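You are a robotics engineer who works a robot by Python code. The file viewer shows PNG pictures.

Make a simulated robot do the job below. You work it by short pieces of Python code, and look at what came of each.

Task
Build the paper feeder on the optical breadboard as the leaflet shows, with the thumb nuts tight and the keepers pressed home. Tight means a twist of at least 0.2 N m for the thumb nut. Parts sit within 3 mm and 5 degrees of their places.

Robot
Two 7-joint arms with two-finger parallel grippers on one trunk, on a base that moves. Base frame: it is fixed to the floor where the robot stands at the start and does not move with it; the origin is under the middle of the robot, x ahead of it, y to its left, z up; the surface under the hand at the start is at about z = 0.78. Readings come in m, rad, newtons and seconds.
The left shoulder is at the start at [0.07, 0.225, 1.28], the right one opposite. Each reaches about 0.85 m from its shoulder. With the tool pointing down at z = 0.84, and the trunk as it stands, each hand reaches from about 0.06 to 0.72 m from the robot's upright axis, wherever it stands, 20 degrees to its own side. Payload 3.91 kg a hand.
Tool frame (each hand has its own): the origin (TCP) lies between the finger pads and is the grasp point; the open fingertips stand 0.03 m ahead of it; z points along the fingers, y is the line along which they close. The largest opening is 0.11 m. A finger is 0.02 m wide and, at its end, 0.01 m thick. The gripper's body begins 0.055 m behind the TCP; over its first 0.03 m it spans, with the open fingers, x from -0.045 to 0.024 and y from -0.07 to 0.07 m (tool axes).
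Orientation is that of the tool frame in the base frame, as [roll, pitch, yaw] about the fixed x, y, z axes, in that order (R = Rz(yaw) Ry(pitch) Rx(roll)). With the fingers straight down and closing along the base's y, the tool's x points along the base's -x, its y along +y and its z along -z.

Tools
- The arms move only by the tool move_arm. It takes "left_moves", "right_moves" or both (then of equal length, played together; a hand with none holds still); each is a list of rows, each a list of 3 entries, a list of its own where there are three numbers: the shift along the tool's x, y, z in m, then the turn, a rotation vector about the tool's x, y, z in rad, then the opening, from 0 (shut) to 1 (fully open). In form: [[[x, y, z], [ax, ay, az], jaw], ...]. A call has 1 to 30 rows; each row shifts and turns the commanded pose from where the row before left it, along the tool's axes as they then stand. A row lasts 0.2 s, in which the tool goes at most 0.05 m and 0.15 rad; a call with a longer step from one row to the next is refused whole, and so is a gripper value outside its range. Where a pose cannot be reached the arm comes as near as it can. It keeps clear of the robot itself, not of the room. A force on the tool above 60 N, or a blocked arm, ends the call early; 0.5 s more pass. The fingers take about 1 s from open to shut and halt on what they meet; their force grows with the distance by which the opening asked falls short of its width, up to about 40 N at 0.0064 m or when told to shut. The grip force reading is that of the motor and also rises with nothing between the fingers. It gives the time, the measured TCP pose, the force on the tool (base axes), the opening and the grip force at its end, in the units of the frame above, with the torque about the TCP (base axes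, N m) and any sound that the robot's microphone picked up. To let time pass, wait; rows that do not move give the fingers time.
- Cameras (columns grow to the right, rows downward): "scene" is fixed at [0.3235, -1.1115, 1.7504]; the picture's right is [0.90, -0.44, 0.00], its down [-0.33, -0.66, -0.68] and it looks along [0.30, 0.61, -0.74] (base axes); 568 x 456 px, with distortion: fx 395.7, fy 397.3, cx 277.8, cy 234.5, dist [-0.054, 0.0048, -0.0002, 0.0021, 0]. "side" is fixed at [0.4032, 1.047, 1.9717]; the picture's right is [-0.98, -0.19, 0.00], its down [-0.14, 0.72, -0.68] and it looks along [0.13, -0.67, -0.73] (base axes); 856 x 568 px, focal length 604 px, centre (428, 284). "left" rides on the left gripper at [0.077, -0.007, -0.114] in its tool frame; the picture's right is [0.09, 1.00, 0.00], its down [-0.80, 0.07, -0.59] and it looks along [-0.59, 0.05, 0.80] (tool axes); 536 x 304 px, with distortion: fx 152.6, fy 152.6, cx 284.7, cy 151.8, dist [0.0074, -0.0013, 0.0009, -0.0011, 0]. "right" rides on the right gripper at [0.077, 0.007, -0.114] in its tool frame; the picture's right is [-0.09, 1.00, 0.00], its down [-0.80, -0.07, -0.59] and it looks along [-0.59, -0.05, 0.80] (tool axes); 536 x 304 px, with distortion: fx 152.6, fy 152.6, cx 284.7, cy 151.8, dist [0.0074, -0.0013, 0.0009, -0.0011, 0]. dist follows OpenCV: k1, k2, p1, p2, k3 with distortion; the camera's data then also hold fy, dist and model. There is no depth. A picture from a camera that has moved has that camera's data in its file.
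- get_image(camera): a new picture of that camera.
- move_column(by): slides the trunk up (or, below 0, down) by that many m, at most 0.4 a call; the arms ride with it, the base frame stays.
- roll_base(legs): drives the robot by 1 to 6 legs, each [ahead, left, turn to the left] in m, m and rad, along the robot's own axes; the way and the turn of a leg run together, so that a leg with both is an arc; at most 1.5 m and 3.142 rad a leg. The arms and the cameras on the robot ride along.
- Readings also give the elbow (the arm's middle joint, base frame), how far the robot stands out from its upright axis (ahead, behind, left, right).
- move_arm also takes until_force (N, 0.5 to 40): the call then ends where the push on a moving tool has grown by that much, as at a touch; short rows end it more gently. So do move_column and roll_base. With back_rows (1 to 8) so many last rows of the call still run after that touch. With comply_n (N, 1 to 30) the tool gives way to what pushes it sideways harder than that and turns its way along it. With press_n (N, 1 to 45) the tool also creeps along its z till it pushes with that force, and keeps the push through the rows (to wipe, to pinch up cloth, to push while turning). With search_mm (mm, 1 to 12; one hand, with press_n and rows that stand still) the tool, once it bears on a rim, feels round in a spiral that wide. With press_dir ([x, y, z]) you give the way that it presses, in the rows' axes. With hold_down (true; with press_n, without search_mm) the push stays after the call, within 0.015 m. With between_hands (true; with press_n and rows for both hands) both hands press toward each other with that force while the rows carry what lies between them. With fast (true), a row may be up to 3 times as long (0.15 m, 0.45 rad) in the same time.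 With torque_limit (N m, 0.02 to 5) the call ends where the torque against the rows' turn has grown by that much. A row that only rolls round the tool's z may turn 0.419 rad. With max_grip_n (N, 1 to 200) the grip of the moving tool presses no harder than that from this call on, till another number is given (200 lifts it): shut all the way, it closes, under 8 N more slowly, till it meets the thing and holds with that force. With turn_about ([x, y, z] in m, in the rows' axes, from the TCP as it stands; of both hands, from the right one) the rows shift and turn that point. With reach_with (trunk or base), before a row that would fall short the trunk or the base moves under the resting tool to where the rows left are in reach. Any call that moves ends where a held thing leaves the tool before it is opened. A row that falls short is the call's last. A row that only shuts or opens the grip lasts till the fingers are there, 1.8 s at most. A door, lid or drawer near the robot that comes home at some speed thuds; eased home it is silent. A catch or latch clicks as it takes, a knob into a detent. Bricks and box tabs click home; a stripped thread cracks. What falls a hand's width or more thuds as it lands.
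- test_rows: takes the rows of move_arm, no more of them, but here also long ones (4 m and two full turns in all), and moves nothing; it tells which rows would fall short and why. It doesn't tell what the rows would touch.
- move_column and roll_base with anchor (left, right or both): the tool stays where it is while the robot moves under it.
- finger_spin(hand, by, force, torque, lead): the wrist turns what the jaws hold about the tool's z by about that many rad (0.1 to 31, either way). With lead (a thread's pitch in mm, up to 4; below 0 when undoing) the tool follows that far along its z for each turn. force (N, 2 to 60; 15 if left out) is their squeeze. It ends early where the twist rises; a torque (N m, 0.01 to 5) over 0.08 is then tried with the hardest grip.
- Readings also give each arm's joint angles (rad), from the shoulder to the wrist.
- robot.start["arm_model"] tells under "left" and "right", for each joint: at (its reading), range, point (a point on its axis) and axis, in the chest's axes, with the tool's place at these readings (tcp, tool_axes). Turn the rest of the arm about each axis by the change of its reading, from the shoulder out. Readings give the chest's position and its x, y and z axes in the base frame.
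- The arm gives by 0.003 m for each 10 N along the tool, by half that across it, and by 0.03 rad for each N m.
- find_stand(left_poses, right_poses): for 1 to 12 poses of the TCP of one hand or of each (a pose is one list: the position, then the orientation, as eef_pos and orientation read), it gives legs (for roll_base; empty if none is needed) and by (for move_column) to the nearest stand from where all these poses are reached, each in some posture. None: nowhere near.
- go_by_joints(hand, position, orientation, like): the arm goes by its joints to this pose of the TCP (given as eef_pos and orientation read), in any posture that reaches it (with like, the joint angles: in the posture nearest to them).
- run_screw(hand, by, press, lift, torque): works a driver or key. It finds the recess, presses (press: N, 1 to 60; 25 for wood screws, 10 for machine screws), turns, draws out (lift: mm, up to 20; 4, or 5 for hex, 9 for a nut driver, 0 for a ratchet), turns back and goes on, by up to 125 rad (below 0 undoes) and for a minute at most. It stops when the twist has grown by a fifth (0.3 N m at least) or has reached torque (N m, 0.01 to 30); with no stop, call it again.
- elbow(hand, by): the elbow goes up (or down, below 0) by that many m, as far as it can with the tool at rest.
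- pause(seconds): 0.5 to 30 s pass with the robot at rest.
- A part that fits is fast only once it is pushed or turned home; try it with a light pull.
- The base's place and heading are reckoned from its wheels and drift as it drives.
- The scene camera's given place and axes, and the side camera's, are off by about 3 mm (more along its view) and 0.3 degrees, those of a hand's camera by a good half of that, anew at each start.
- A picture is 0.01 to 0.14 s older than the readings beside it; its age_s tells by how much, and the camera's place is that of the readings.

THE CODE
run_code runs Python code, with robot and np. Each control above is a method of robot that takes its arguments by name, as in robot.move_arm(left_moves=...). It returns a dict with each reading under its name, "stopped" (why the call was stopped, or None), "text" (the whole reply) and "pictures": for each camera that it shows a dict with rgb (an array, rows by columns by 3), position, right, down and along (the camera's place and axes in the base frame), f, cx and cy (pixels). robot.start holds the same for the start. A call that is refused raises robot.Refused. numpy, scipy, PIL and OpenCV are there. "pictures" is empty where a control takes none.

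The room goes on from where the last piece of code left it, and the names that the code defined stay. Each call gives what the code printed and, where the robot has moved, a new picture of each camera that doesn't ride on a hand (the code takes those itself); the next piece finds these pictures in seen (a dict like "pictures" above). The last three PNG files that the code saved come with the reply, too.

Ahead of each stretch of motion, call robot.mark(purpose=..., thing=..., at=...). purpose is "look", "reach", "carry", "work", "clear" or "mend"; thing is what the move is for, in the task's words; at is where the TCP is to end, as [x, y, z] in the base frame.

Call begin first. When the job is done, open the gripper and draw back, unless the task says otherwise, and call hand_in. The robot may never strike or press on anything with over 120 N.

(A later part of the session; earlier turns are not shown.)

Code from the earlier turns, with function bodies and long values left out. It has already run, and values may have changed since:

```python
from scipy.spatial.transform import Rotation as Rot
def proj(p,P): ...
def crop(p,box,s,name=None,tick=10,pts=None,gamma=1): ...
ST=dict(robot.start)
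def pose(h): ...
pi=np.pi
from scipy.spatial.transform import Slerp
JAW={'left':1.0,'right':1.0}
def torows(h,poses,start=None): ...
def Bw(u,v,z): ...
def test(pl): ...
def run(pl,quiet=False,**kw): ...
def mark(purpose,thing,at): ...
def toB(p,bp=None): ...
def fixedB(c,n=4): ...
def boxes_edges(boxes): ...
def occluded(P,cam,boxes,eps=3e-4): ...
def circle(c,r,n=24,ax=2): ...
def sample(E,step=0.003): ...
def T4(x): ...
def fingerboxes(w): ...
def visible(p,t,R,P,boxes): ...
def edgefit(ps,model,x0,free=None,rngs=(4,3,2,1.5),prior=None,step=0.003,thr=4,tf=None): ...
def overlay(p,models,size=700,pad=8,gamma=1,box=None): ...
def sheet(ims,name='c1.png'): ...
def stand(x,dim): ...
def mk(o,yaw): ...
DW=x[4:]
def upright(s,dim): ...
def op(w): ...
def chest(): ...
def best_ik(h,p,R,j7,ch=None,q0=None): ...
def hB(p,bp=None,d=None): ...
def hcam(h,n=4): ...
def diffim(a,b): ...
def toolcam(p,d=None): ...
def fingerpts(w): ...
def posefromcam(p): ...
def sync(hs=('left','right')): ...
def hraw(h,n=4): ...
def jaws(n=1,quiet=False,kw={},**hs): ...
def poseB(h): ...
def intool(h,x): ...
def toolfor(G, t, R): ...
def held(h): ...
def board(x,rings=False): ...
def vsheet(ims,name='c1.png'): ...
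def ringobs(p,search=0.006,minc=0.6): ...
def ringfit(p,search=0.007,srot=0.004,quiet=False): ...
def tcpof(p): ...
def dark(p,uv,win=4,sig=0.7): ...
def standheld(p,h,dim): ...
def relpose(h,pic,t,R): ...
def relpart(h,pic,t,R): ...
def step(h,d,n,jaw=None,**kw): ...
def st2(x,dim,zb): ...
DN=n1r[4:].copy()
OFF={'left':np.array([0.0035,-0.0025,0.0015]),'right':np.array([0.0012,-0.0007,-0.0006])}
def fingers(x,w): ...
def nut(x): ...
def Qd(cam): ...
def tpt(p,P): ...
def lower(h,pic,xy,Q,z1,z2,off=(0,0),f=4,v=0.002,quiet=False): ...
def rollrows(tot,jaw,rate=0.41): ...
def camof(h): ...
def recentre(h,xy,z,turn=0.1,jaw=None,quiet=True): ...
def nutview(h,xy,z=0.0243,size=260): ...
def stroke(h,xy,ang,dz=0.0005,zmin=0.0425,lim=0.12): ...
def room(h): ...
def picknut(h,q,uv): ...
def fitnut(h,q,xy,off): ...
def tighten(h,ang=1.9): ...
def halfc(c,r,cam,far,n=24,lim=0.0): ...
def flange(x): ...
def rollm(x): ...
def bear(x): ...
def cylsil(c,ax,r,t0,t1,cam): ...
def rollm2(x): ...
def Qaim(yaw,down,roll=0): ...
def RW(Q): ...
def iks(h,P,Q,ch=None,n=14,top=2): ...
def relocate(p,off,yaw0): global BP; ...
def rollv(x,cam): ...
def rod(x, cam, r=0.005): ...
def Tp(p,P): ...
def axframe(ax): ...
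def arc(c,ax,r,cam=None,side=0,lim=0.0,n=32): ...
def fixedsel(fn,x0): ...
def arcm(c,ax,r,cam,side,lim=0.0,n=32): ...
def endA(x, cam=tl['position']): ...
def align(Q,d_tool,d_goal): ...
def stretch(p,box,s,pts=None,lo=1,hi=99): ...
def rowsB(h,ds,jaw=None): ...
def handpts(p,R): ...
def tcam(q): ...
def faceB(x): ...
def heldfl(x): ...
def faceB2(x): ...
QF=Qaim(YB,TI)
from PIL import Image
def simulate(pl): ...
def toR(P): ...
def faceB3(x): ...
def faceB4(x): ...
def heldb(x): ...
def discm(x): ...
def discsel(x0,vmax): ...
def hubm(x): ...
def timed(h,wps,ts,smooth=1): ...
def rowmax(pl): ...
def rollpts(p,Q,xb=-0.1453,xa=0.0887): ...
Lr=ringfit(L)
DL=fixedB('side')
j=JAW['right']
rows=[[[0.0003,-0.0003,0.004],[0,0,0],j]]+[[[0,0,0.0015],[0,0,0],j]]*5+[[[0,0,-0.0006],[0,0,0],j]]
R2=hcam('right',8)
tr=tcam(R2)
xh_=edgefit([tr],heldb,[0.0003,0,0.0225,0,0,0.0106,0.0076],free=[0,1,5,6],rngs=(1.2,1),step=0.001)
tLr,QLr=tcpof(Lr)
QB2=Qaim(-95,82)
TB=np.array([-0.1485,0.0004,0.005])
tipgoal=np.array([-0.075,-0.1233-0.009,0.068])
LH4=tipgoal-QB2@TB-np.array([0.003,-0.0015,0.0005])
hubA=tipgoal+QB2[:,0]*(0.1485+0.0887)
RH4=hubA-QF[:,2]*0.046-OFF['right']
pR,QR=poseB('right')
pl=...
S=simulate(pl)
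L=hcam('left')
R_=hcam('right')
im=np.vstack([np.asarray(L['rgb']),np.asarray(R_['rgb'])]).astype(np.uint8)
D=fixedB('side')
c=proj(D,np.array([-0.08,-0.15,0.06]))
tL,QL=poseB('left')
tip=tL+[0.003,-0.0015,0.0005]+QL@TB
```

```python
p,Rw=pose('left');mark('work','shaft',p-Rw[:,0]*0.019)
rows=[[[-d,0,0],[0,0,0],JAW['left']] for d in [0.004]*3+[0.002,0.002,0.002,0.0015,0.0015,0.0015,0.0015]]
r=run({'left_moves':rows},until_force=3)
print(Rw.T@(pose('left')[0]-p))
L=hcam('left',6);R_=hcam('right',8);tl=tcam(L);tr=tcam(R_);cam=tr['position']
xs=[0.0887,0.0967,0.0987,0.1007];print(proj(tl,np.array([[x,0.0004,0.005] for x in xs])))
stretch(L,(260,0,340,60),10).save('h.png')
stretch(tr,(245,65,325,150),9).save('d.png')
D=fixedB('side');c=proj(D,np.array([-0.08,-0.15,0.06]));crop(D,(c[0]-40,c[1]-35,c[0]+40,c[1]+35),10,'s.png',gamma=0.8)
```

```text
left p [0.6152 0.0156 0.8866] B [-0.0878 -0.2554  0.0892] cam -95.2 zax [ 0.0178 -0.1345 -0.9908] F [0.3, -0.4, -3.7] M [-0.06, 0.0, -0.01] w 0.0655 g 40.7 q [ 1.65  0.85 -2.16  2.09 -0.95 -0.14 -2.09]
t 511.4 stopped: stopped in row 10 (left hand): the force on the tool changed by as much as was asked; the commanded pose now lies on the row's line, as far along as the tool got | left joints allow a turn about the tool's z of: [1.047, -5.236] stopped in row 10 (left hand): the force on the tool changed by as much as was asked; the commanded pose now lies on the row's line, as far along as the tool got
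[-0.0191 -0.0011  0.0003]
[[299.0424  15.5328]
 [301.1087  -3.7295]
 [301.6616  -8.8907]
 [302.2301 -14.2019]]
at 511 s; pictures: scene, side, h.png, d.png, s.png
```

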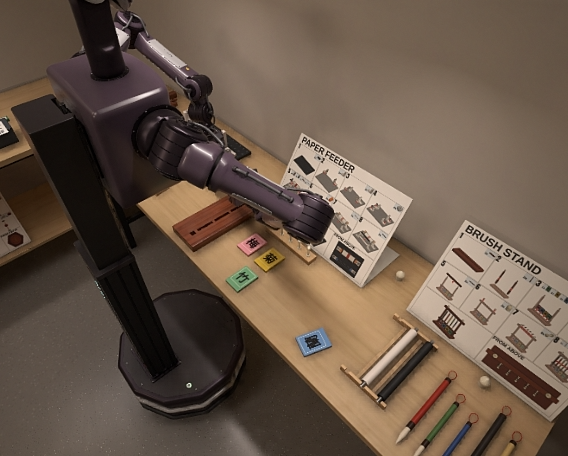

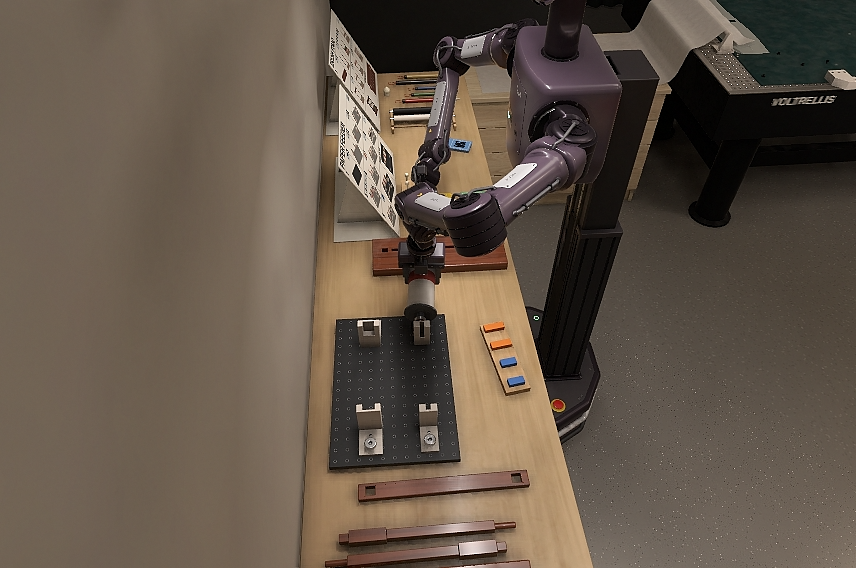

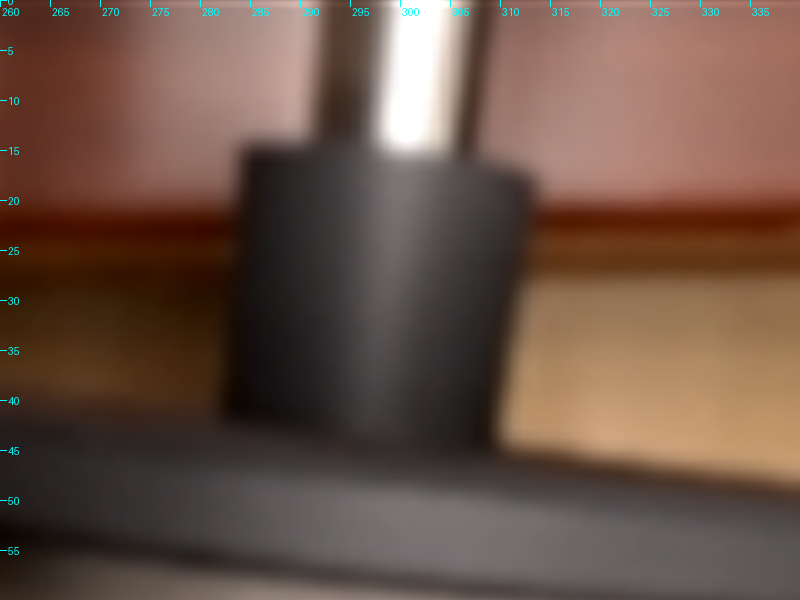

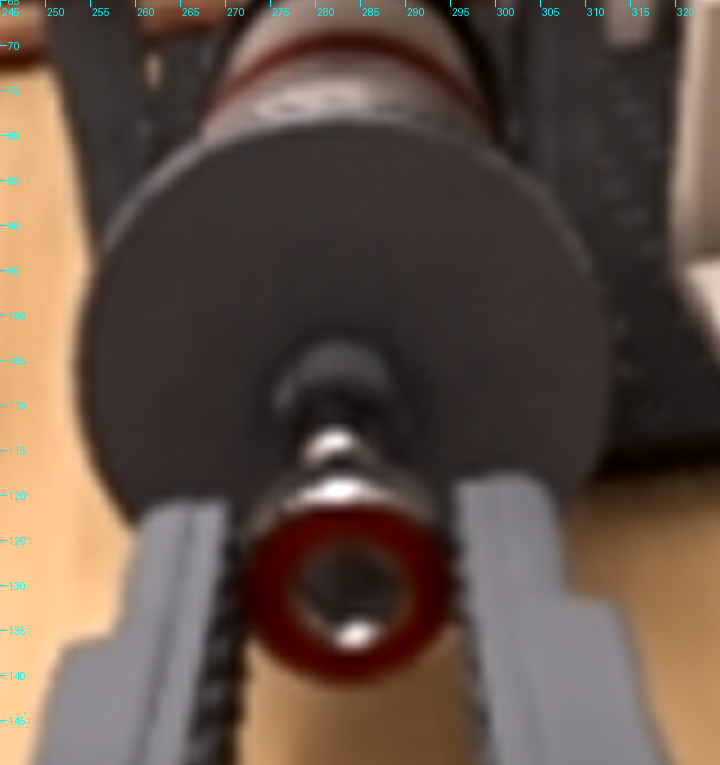

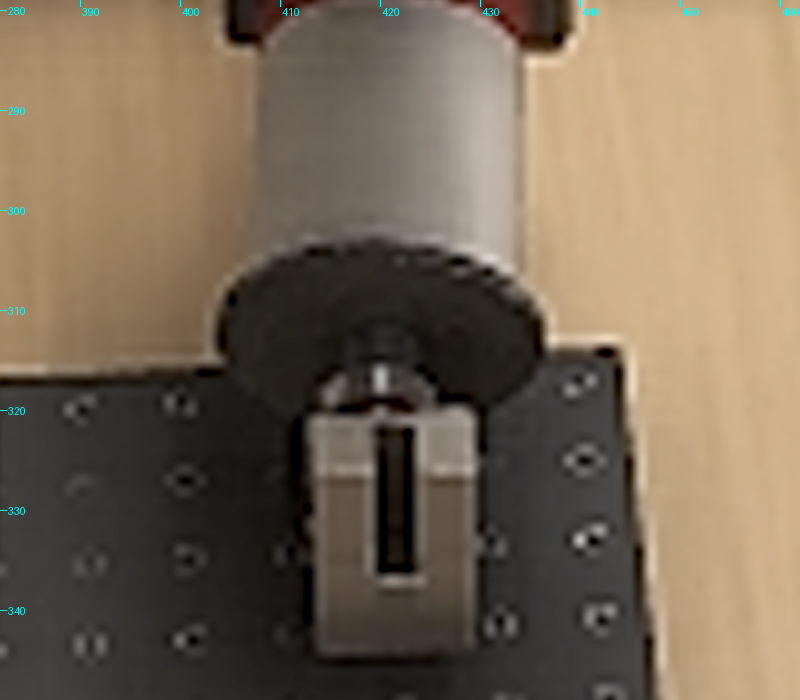

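```python
x0=[0,-0.001,0.08,0,0];m=discsel(x0,122);xd=edgefit([tr],m,x0,free=[0,1,2],step=0.002)
mm=fixedsel(hubm,[0,0,0.02,0.014]);h1=edgefit([tr],mm,[xd[0],xd[1],xd[2],0.014],free=[0,1,3],step=0.0007,rngs=(2,1.5),thr=2)
xh_=edgefit([tr],heldb,[0.0004,0,0.0225,0,0,0.0112,0.007],free=[0,1,5,6],rngs=(1.5,1.2),step=0.001)
overlay(tr,[m(xd),mm(h1),heldb(xh_)],box=(245,65,325,150),gamma=0.7).save('h.png')
tR_,QR_=poseB('right');tL_,QL_=poseB('left')
print('kin',QR_.T@(tL_+[0.003,-0.0015,0.0005]+QL_@np.array([0.0747,0.0004,0.005])-tR_-OFF['right']),QR_.T@-QL_[:,0])
```

```text
fit [ 0.0001 -0.0011  0.0839  0.      0.    ] n 46 med 0.17
fit [-0.0005 -0.0015  0.0839  0.0136] n 48 med 0.09
fit [ 0.0005 -0.0002  0.0225  0.      0.      0.0118  0.0069] n 88 med 0.21
kin [ 0.     -0.0006  0.084 ] [0.0057 0.0021 1.    ]
at 511 s; pictures: h.png
```

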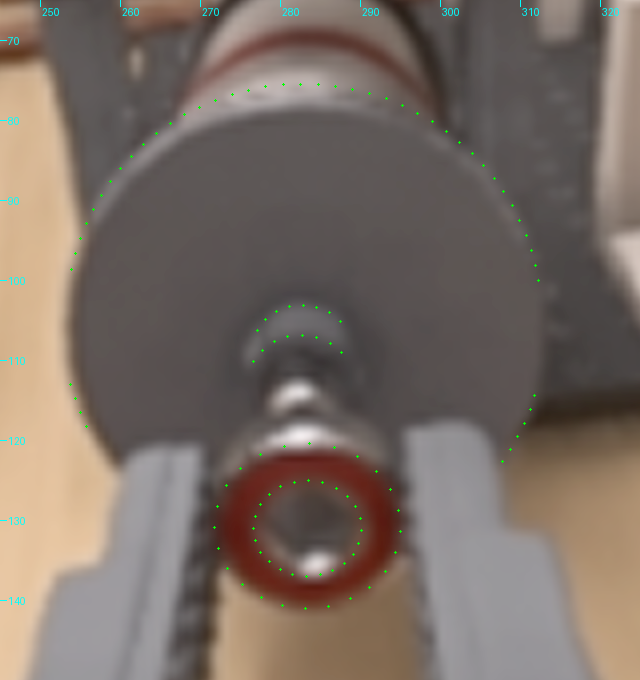

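```python
p,Rw=pose('right');mark('work','bearing',p+Rw@np.array([-0.0009,-0.0012,0.039]))
j=JAW['right'];ds=[[-0.0003,-0.0004,0.005]]*3+[[0,0,0.005],[0,0,0.004],[0,0,0.003]]+[[0,0,0.0015]]*10
r=run({'right_moves':[[d,[0,0,0],j] for d in ds]},until_force=5)
print(ST['left_wrist_force'])
R2=hcam('right',8);tr=tcam(R2);cam=tr['position']
p2,_=pose('right');dd=Rw.T@(p2-p);print(dd)
m=discsel(np.r_[xd[:3]-dd,0,0],122);xd2=edgefit([tr],m,np.r_[xd[:3]-dd,0,0],free=[0,1,2],step=0.002)
stretch(tr,(240,70,330,160),9).save('h.png')
L=hcam('left',6);stretch(L,(250,0,350,60),9).save('d.png')
```

```text
right p [ 0.6344 -0.1008  0.9002] B [-0.0977 -0.3729  0.1028] cam 85.7 zax [-0.1602  0.9771 -0.1403] F [0.7, -1.1, -0.3] M [-0.05, 0.02, -0.02] w 0.0242 g 40.0 q [ 0.89  0.77 -1.93  1.78  0.26  0.4  -2.36]
t 515.2 stopped: stopped in row 16 (right hand): the force on the tool changed by as much as was asked; the commanded pose now lies on the row's line, as far along as the tool got | right joints allow a turn about the tool's z of: [6.283, -0.873] stopped in row 16 (right hand): the force on the tool changed by as much as was asked; the commanded pose now lies on the row's line, as far along as the tool got
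[-0.7, 0.0, -4.8]
[ 0.     -0.0008  0.0389]
fit [-0.0001  0.0004  0.044   0.      0.    ] n 37 med 0.16
at 515 s; pictures: scene, side, h.png, d.png
```

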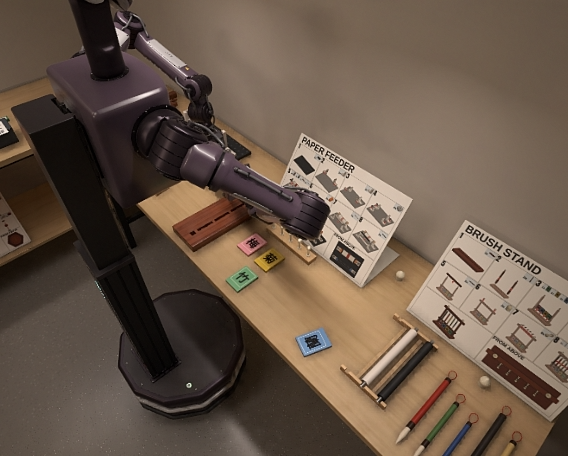

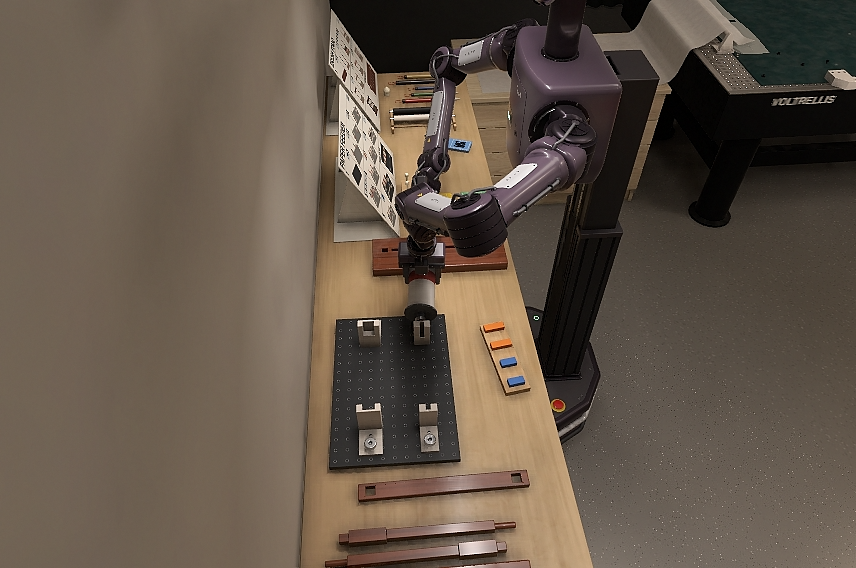

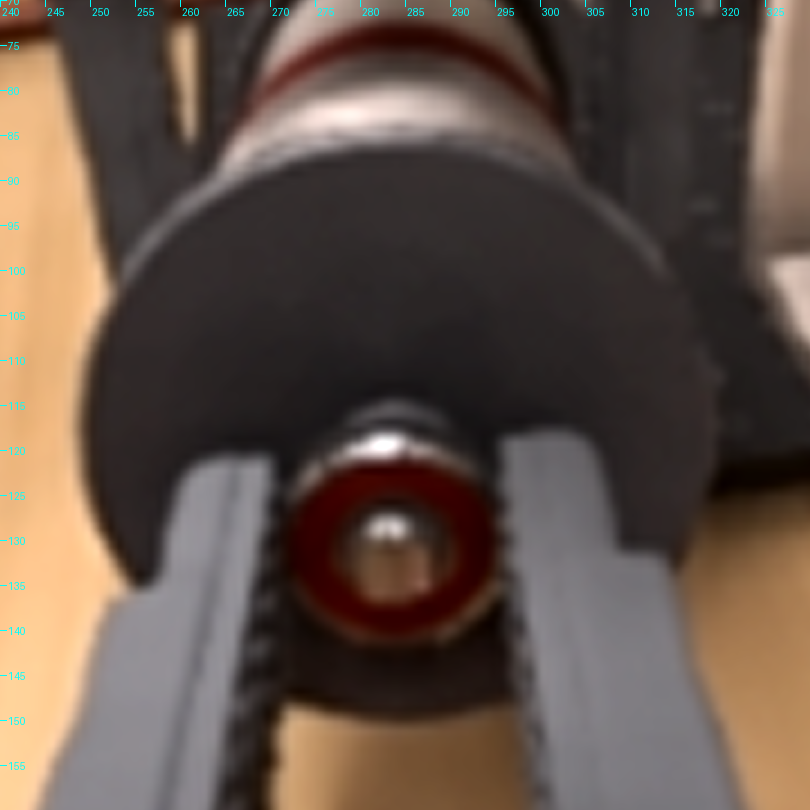

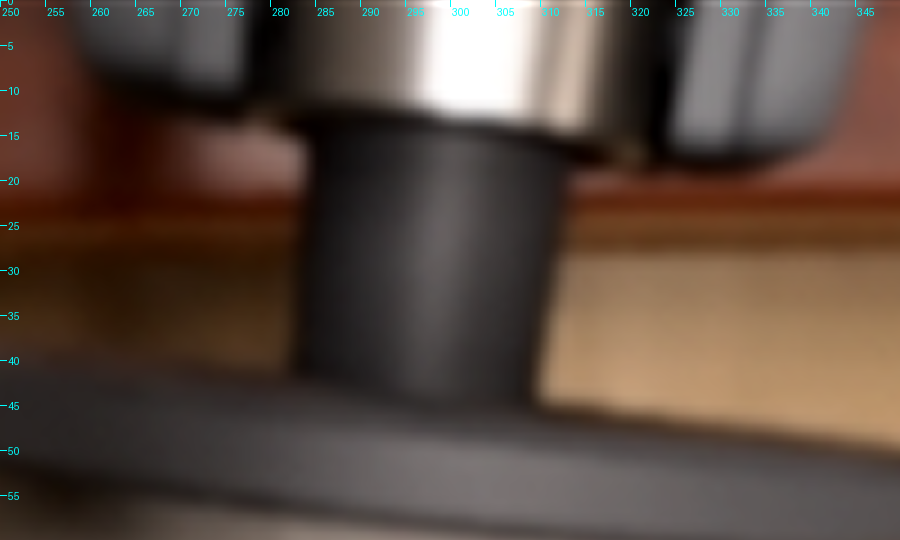

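```python
pL,QL=poseB('left');pR,QR=poseB('right')
OL=np.array([0.0035,-0.002,0.0005])
QH=Qaim(-90,94.5);CEN=np.array([-0.0198,0.0004,0.005])
LH5=np.array([0.05,0.002,0.1125])-QH@CEN-OL;print(LH5)
WR=np.array([-0.137,-1.135,0.085])
JAW['right']=op(0.04)
pl={'left_moves':timed('left',[(pL,QL,None),(pL+[0,-0.002,0.012],QL,None),([-0.087,-0.257,0.148],Qd(-94),None),([LH5[0]-0.004,LH5[1]-0.008,0.15],Qd(-90),None),(LH5+[0,0,0.012],Qaim(-90,93),None),(LH5,QH,None)],[2,3,6,16,19,21],smooth=1),
    'right_moves':timed('right',[(pR-QR[:,2]*0.035,QR,None),([-0.115,-0.50,0.13],Qaim(80,18),None),([-0.145,-0.98,0.125],Qaim(17,80),op(0.045)),([-0.14,-1.10,0.11],Qaim(3,89),None),(WR,Qd(0),None)],[2,5,16,19,21],smooth=1)}
JAW['right']=0
print(rowmax(pl));r=test(pl);S=simulate(pl)
for (p1,Q1),(p2,Q2) in zip(S['left'],S['right']):
    A=np.r_[rollpts(p1,Q1,xb=-0.137,xa=0.099),handpts(p1,Q1)];H=handpts(p2,Q2)
    print(p1,p2,'tilt',round(float(np.degrees(Q1[2,0])),1),'B',A[0],'A',A[1],'rollminz',round(rollpts(p1,Q1)[:,2].min(),3),'gap',round(np.linalg.norm(A[:,None]-H[None],axis=2).min(),3),'Rminz',round(H[:,2].min(),3))
```

```text
[ 0.0469 -0.0161  0.1154]
{'left_moves': (np.float64(0.0267), np.float64(0.047)), 'right_moves': (np.float64(0.0437), np.float64(0.137))}
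21 rows
every row is in reach
[-0.0878 -0.256   0.09  ] [-0.0971 -0.3733  0.1029] tilt 8.0 B [-0.0756 -0.1216  0.0659] A [-0.0967 -0.3543  0.099 ] rollminz 0.03 gap 0.011 Rminz 0.066
[-0.0878 -0.256   0.09  ] [-0.0986 -0.3906  0.1053] tilt 8.0 B [-0.0756 -0.1216  0.0659] A [-0.0967 -0.3543  0.099 ] rollminz 0.03 gap 0.007 Rminz 0.068
[-0.0878 -0.2566  0.0934] [-0.101  -0.4116  0.1091] tilt 8.0 B [-0.0756 -0.1222  0.0692] A [-0.0967 -0.3549  0.1023] rollminz 0.033 gap 0.027 Rminz 0.073
[-0.0877 -0.2574  0.103 ] [-0.1051 -0.4386  0.1152] tilt 7.3 B [-0.0758 -0.1226  0.0806] A [-0.0965 -0.3558  0.1106] rollminz 0.044 gap 0.054 Rminz 0.082
[-0.0875 -0.2577  0.1174] [-0.11   -0.4693  0.1226] tilt 5.4 B [-0.0762 -0.1222  0.0996] A [-0.0958 -0.3564  0.1216] rollminz 0.062 gap 0.085 Rminz 0.093
[-0.0873 -0.2573  0.1327] [-0.1144 -0.5036  0.1278] tilt 2.7 B [-0.0768 -0.1211  0.1213] A [-0.0949 -0.3562  0.1323] rollminz 0.082 gap 0.121 Rminz 0.101
[-0.0835 -0.2506  0.1438] [-0.1177 -0.5436  0.1295] tilt 0.7 B [-0.0739 -0.114   0.137 ] A [-0.0904 -0.3494  0.1401] rollminz 0.097 gap 0.17 Rminz 0.106
[-0.074  -0.2337  0.1482] [-0.1205 -0.5873  0.1291] tilt 0.0 B [-0.0654 -0.097   0.1432] A [-0.0802 -0.3325  0.1432] rollminz 0.103 gap 0.228 Rminz 0.108
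[-0.061  -0.2104  0.1484] [-0.1232 -0.6309  0.1286] tilt 0.0 B [-0.0534 -0.0736  0.1434] A [-0.0665 -0.3093  0.1434] rollminz 0.103 gap 0.29 Rminz 0.103
[-0.048  -0.1871  0.1486] [-0.1259 -0.6745  0.1282] tilt 0.0 B [-0.0413 -0.0503  0.1436] A [-0.0529 -0.286   0.1436] rollminz 0.104 gap 0.353 Rminz 0.099
[-0.035  -0.1639  0.1488] [-0.1286 -0.7182  0.1277] tilt 0.0 B [-0.0293 -0.027   0.1438] A [-0.0392 -0.2628  0.1438] rollminz 0.104 gap 0.417 Rminz 0.096
[-0.0221 -0.1406  0.149 ] [-0.1314 -0.7618  0.1273] tilt 0.0 B [-0.0173 -0.0036  0.144 ] A [-0.0255 -0.2395  0.144 ] rollminz 0.104 gap 0.481 Rminz 0.093
[-0.0091 -0.1173  0.1492] [-0.1341 -0.8055  0.1268] tilt 0.0 B [-0.0052  0.0197  0.1442] A [-0.0118 -0.2162  0.1442] rollminz 0.104 gap 0.547 Rminz 0.092
[ 0.0039 -0.094   0.1494] [-0.1368 -0.8491  0.1264] tilt 0.0 B [0.0068 0.043  0.1444] A [ 0.0019 -0.193   0.1444] rollminz 0.104 gap 0.613 Rminz 0.091
[ 0.0169 -0.0707  0.1496] [-0.1395 -0.8927  0.1259] tilt 0.0 B [0.0188 0.0663 0.1446] A [ 0.0155 -0.1697  0.1446] rollminz 0.105 gap 0.68 Rminz 0.092
[ 0.0299 -0.0474  0.1498] [-0.1423 -0.9364  0.1255] tilt 0.0 B [0.0309 0.0896 0.1448] A [ 0.0292 -0.1464  0.1448] rollminz 0.105 gap 0.747 Rminz 0.093
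[ 0.0397 -0.0299  0.1479] [-0.1438 -0.979   0.1237] tilt -0.3 B [0.0399 0.1072 0.1435] A [ 0.0395 -0.1288  0.1424] rollminz 0.102 gap 0.804 Rminz 0.093
[ 0.0442 -0.0215  0.1425] [-0.1433 -1.02    0.12  ] tilt -1.0 B [0.0442 0.1156 0.1399] A [ 0.0442 -0.1204  0.1358] rollminz 0.096 gap 0.847 Rminz 0.09
[ 0.0456 -0.0188  0.135 ] [-0.1417 -1.06    0.115 ] tilt -2.0 B [0.0456 0.1183 0.1347] A [ 0.0456 -0.1176  0.1265] rollminz 0.087 gap 0.883 Rminz 0.085
[ 0.0465 -0.0169  0.1279] [-0.14   -1.0938  0.1079] tilt -2.9 B [0.0465 0.1202 0.1299] A [ 0.0465 -0.1155  0.1178] rollminz 0.079 gap 0.915 Rminz 0.078
[ 0.0469 -0.0161  0.1214] [-0.1385 -1.1175  0.0975] tilt -3.7 B [0.0469 0.1209 0.1254] A [ 0.0469 -0.1146  0.11  ] rollminz 0.072 gap 0.937 Rminz 0.067
[ 0.0469 -0.0161  0.1154] [-0.137 -1.135  0.085] tilt -4.5 B [0.0469 0.1208 0.1212] A [ 0.0469 -0.1144  0.1027] rollminz 0.065 gap 0.953 Rminz 0.055
at 515 s; pictures: scene, side
```

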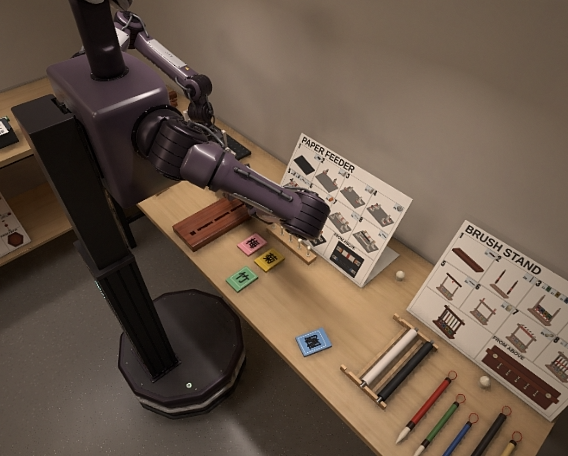

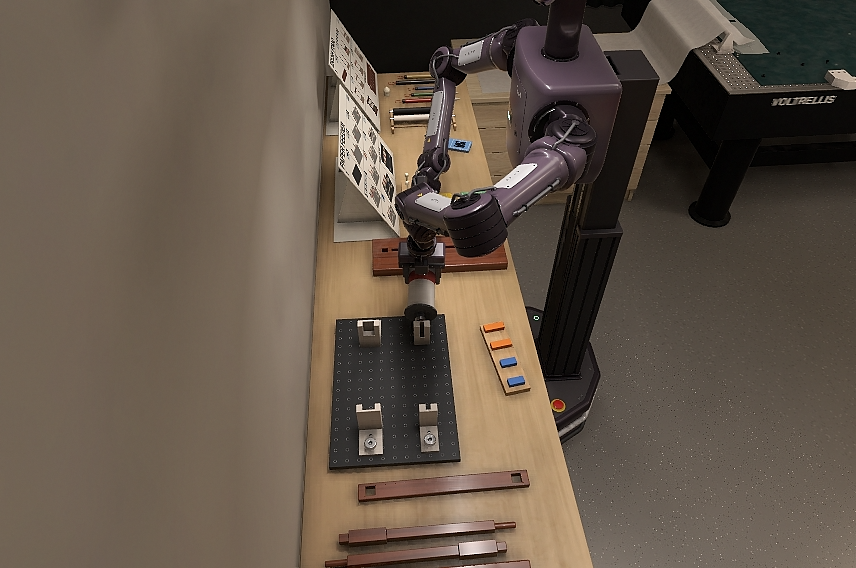

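```python
mark('clear','bearing',Bw(*(pR-QR[:,2]*0.035)));r=jaws(right=op(0.04),quiet=True);print(ST['right_grip_width'])
R2=hcam('right',8);trA=tcam(R2)
mark('carry','shaft with roll, flanges and bearings',Bw(*LH5));r=run(pl)
L=hcam('left',8);R_=hcam('right',6);Lr=ringfit(L)
im=np.vstack([np.asarray(L['rgb']),np.asarray(R_['rgb'])]).astype(np.uint8)
Image.fromarray(im).resize((1072,1216),Image.LANCZOS).save('h.png')
D=fixedB('side');c=proj(D,np.array([0.05,0,0.08]))
crop(D,(c[0]-50,c[1]-70,c[0]+50,c[1]+80),7,'d.png',gamma=0.8)
stretch(trA,(262,108,306,150),16).save('s.png')
```

```text
0.0404
left p [0.6861 0.2802 0.9138] B [ 0.046  -0.0163  0.1164] cam -89.9 zax [-0.0189  0.0766 -0.9969] F [0.1, -0.3, -5.4] M [-0.06, -0.02, 0.0] w 0.0655 g 40.2 q [ 1.78  0.98 -2.25  1.49 -1.11  0.09 -2.64]
right p [ 0.7805 -0.8514  0.8822] B [-0.1404 -1.1364  0.0848] cam 0.1 zax [-0.0045 -0.0028 -1.    ] F [0.6, -0.4, -0.1] M [-0.02, 0.0, -0.02] w 0.0454 g 0.1 q [ 1.04  1.46 -1.55  0.88 -1.13  0.27 -2.09]
t 520.8 stopped: None | left joints allow a turn about the tool's z of: [0.349, -5.76] right joints allow a turn about the tool's z of: [5.061, -0.873]
left rings 35 res 0.09 tcp shift mm [ 4.8 -2.9  0.9] rot [ 0.0059  0.0011 -0.0018]
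at 521 s; pictures: scene, side, h.png, d.png, s.png
```

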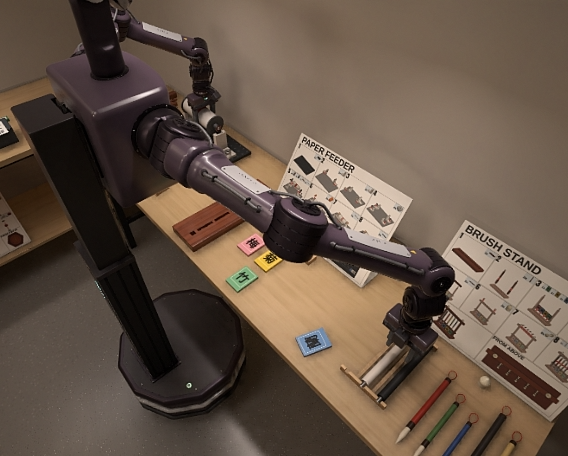

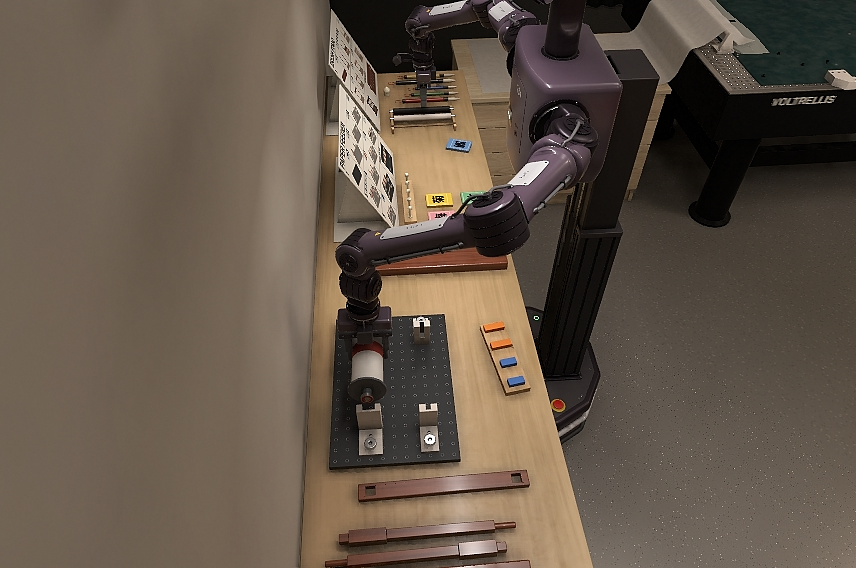

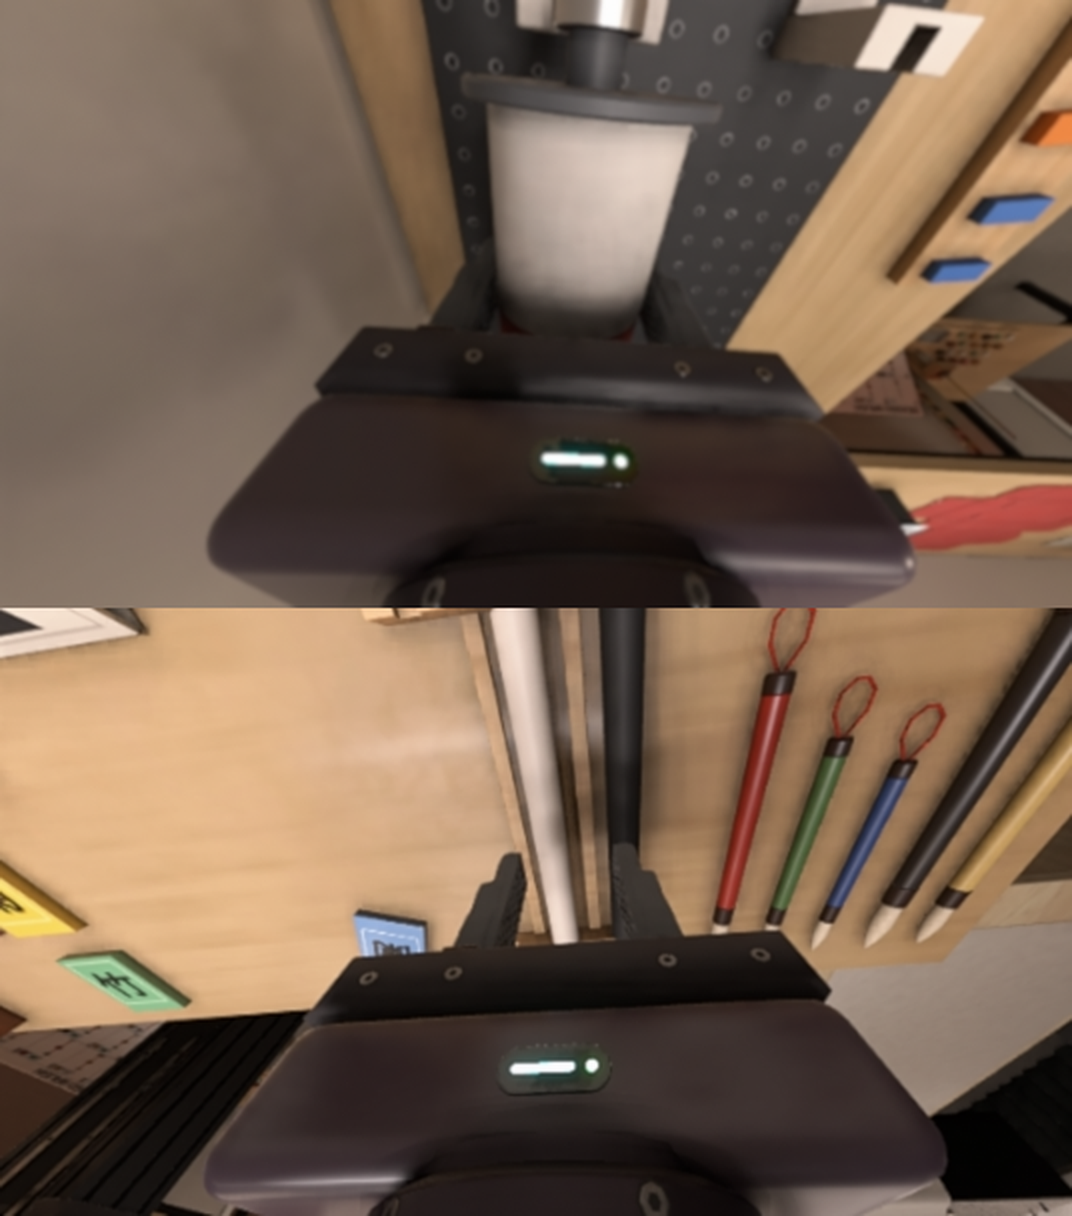

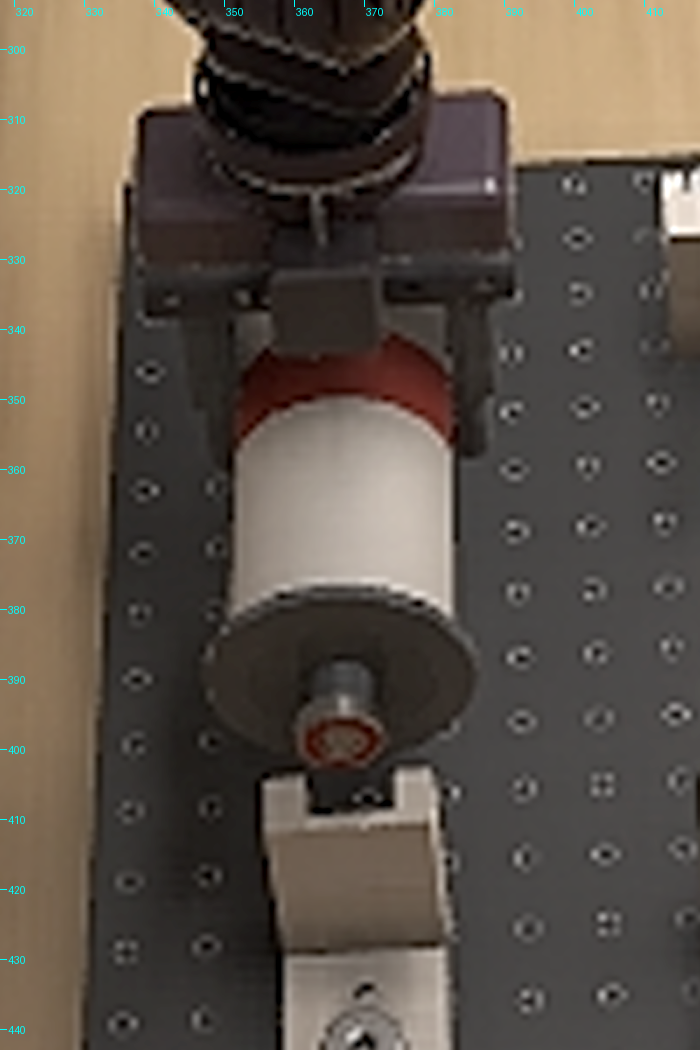

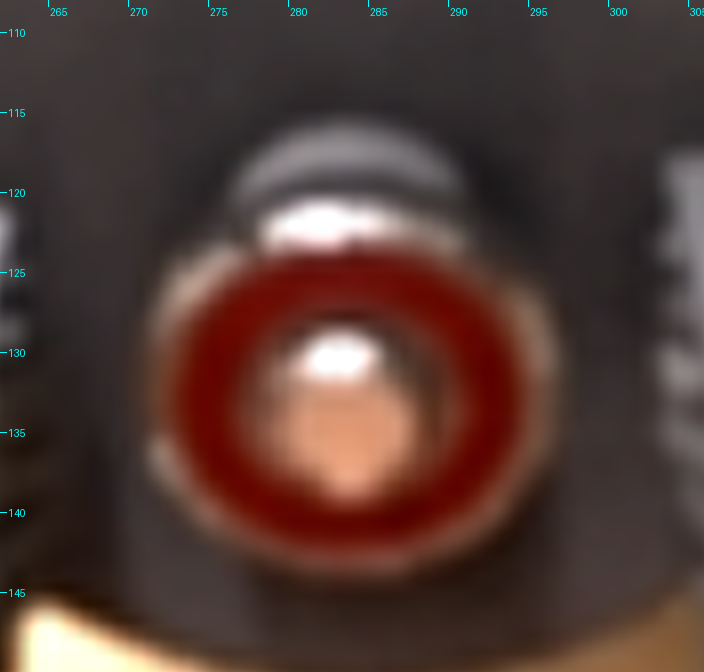

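```python
t,Q=tcpof(Lr);print(t,Q)
tl=tcam(L);cam=tl['position']
m=fixedsel(lambda x:endA(x,cam),[0.0887,0.0004,0.005,0,0]);xa=edgefit([tl],m,[0.0887,0.0004,0.005,0,0],step=0.002)
xa2=edgefit([tl],m,[0.0887,0.0004,0.005,0,0],free=[0,1,3],step=0.002)
for nm,x in (('A shaft end',0.1002),('A bearing',0.0927),('centre',-0.0198),('B bearing',-0.1323),('B outer',-0.1363)): print(nm,tpt(Lr,[x,0.0004,0.005]))
print('B px',proj(D,tpt(Lr,[-0.1363,0.0004,0.005])))
def st(x,dim): return stand(x,dim)
xs=edgefit([D],lambda x:stand(x,DW),[0.05,0.1625,0,pi/2],free=[0,1],step=0.002,rngs=(1.5,1))
xr=edgefit([Lr],lambda x:stand(x,DW),[0.05,-0.1625,0,-pi/2],free=[0,1],step=0.001,rngs=(1.5,1))
xn=edgefit([Lr],lambda x:stand(x[:4],x[4:]),np.r_[-0.075,-0.1625,0,-pi/2,DN],free=[0,1,4,7,10,11],step=0.001,rngs=(2,1.5,1))
overlay(Lr,[stand(xr,DW),m(xa2)[:2]+(tcpof(Lr),)],box=(225,0,365,70),size=980).save('h.png')
overlay(Lr,[stand(xn[:4],xn[4:])],box=(380,0,500,50),size=960).save('s.png')
Pb=np.array([e[0] for e in arc([-0.1363,0.0004,0.005],[1,0,0],0.013,n=16)]+[e[0] for e in arc([-0.1143,0.0004,0.005],[1,0,0],0.04,n=24)])
im=overlay(D,[stand(xs,DW),([(p_,p_+1e-5) for p_ in Pb],[],tcpof(Lr))],box=(342,372,392,432),size=900);im.save('d.png')
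```

```text
[ 0.0492 -0.0181  0.1174] [[-0.0018 -1.     -0.0008]
 [-0.9966  0.0017  0.0829]
 [-0.0829  0.0009 -0.9966]]
fit [ 0.089   0.0002  0.0043 -0.002  -0.0195] n 117 med 0.13
fit [0.0882 0.0004 0.005  0.0034 0.    ] n 108 med 0.14
A shaft end [ 0.0486 -0.1175  0.1041]
A bearing [ 0.0486 -0.11    0.1048]
centre [0.0488 0.0021 0.1141]
B bearing [0.049  0.1142 0.1234]
B outer [0.049  0.1182 0.1237]
B px [366.3621 398.2614]
fit [0.0493 0.1626 0.     1.5708] n 324 med 0.19
fit [ 0.0502 -0.1632  0.     -1.5708] n 195 med 0.37
fit [-0.0741 -0.1624  0.     -1.5708  0.0367  0.0718 -0.0575 -0.0399  0.0194  0.0104  0.0095  0.0136  0.0294] n 357 med 0.22
at 521 s; pictures: h.png, s.png, d.png
```

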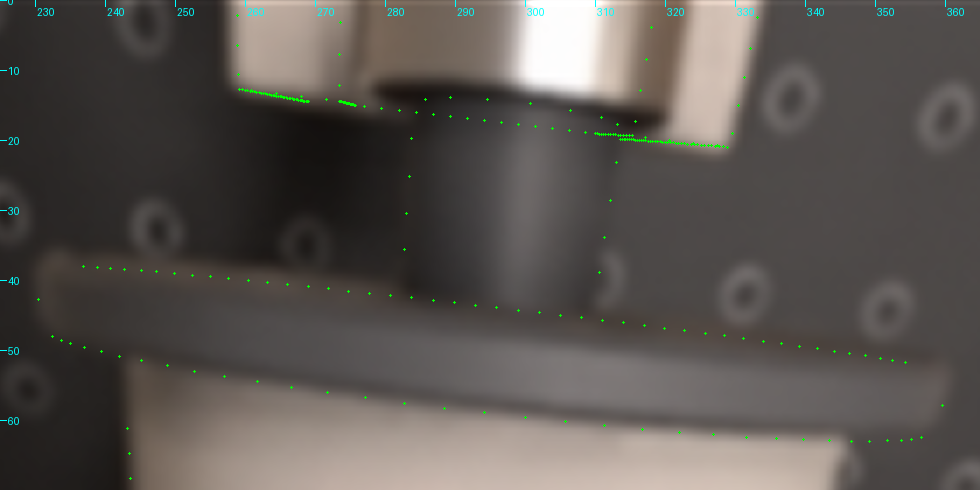

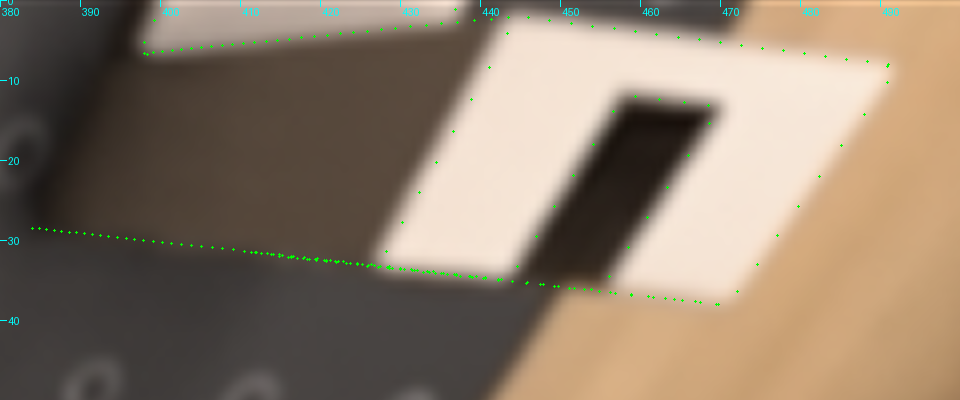

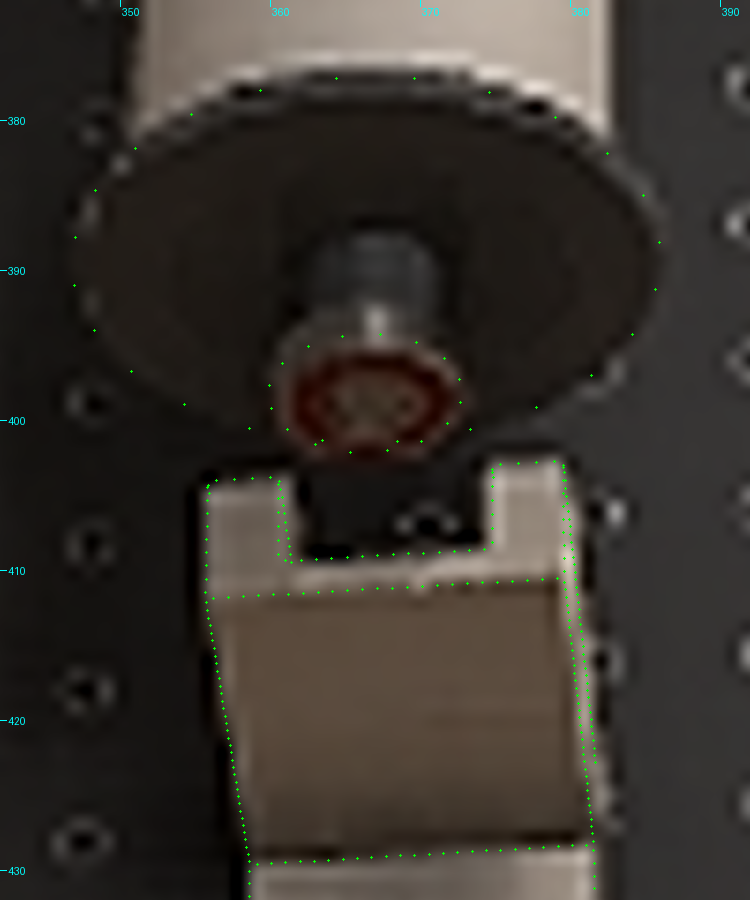

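```python
def cpose(c,tilt):
    Q=Qaim(-90,90+tilt);return relpose('left',Lr,np.array(c)-Q@CEN,Q)
W=[cpose([0.0498,0.0031,0.108],4.75),cpose([0.0498,0.0031,0.092],4.75),cpose([0.0498,-0.0004,0.089],4.75),cpose([0.0498,0.0,0.067],0)]
poses=[]
def seg(a,b,n):
    sl=Slerp([0,1],Rot.from_matrix([a[1],b[1]]));return [(a[0]+(b[0]-a[0])*s,sl(s).as_matrix(),0.0) for s in np.arange(1,n+1)/n]
cur=pose('left')
for w,n in zip(W,(2,4,2,6)): poses+=seg(cur,w,n);cur=w
pl={'left_moves':torows('left',poses)};r=test(pl)
mark('carry','shaft with roll, flanges and bearings',cpose([0.0498,0,0.062],0)[0])
r=run(pl,until_force=4)
L=hcam('left',8);Lr2=ringfit(L)
for nm,x in (('A bearing',0.0927),('centre',-0.0198),('B bearing',-0.1323)): print(nm,tpt(Lr2,[x,0.0004,0.005]))
stretch(L,(225,0,365,70),7).save('h.png')
D=fixedB('side');crop(D,(342,372,392,432),15,'d.png',gamma=0.8)
```

```text
14 rows
every row is in reach
left p [0.6868 0.2799 0.869 ] B [ 0.0466 -0.0167  0.0716] cam -89.6 zax [ 0.0012  0.0055 -1.    ] F [-2.5, -0.6, -5.2] M [-0.1, 0.0, -0.03] w 0.0655 g 39.8 q [ 1.66  0.96 -2.24  1.39 -0.98  0.14 -2.68]
t 524.2 stopped: None | left joints allow a turn about the tool's z of: [0.349, -5.934]
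left rings 34 res 0.09 tcp shift mm [ 4.4 -3.2  0. ] rot [ 0.0036  0.0011 -0.0026]
A bearing [ 0.0513 -0.1116  0.0658]
centre [0.051  0.0009 0.0664]
B bearing [0.0507 0.1134 0.0669]
at 524 s; pictures: scene, side, h.png, d.png
```

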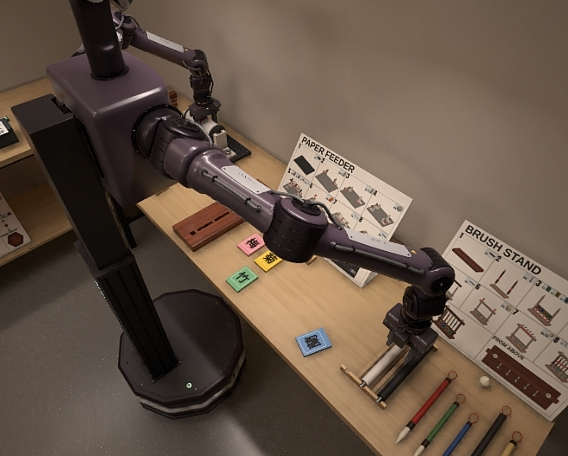

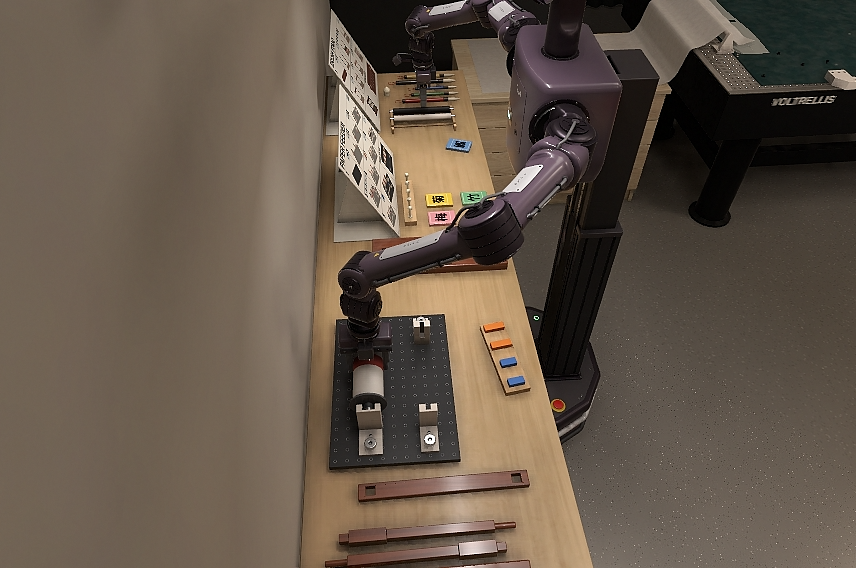

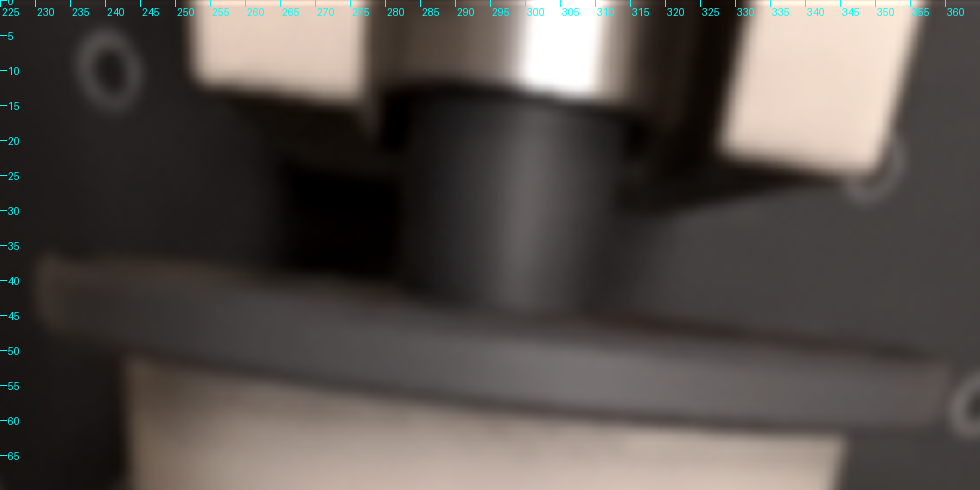

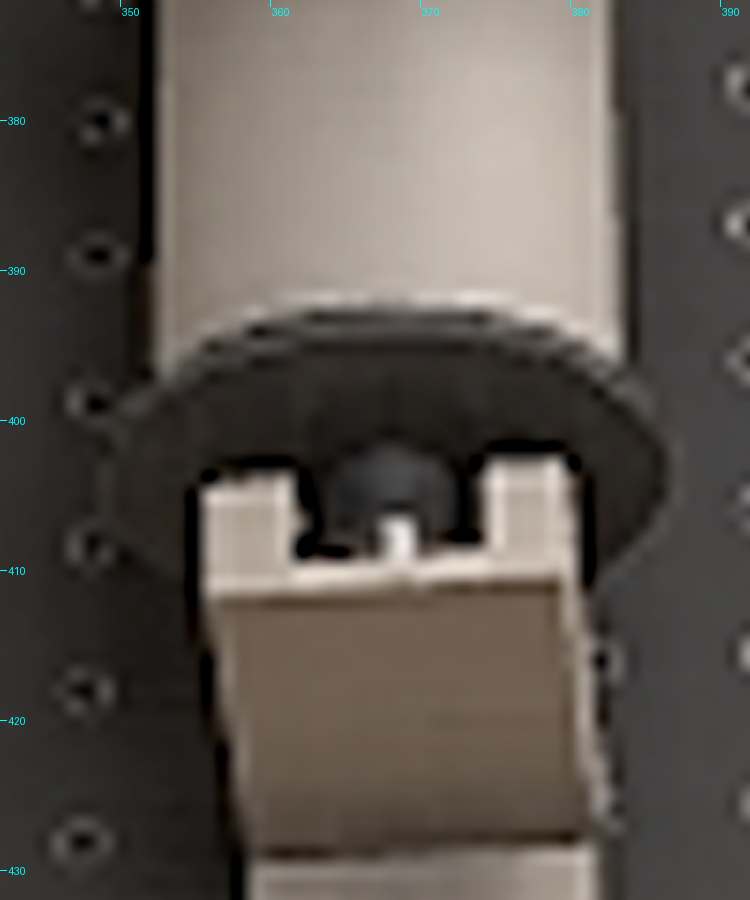

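```python
Lr=Lr2
W=[cpose([0.0499,0.0,0.065],0),cpose([0.0499,0.0,0.058],0)]
poses=[];cur=pose('left')
for w,n in zip(W,(2,7)): poses+=seg(cur,w,n);cur=w
r=run({'left_moves':torows('left',poses)},until_force=6)
L=hcam('left',8);Lr2=ringfit(L)
for nm,x in (('A bearing',0.0927),('centre',-0.0198),('B bearing',-0.1323)): print(nm,tpt(Lr2,[x,0.0004,0.005]))
stretch(L,(225,0,365,70),7).save('h.png')
```

```text
left p [0.6878 0.2796 0.8626] B [ 0.0475 -0.0173  0.0652] cam -89.8 zax [-0.0006 -0.0043 -1.    ] F [-0.6, -0.1, -3.2] M [-0.03, 0.01, 0.0] w 0.0655 g 40.5 q [ 1.64  0.95 -2.24  1.37 -0.96  0.15 -2.68]
t 526.3 stopped: None | left joints allow a turn about the tool's z of: [0.349, -5.934]
left rings 34 res 0.09 tcp shift mm [ 4.1 -3.5  0.6] rot [ 0.002   0.0006 -0.0027]
A bearing [ 0.0503 -0.1127  0.0598]
centre [ 0.0504 -0.0002  0.0598]
B bearing [0.0506 0.1123 0.0599]
at 526 s; pictures: scene, side, h.png
```

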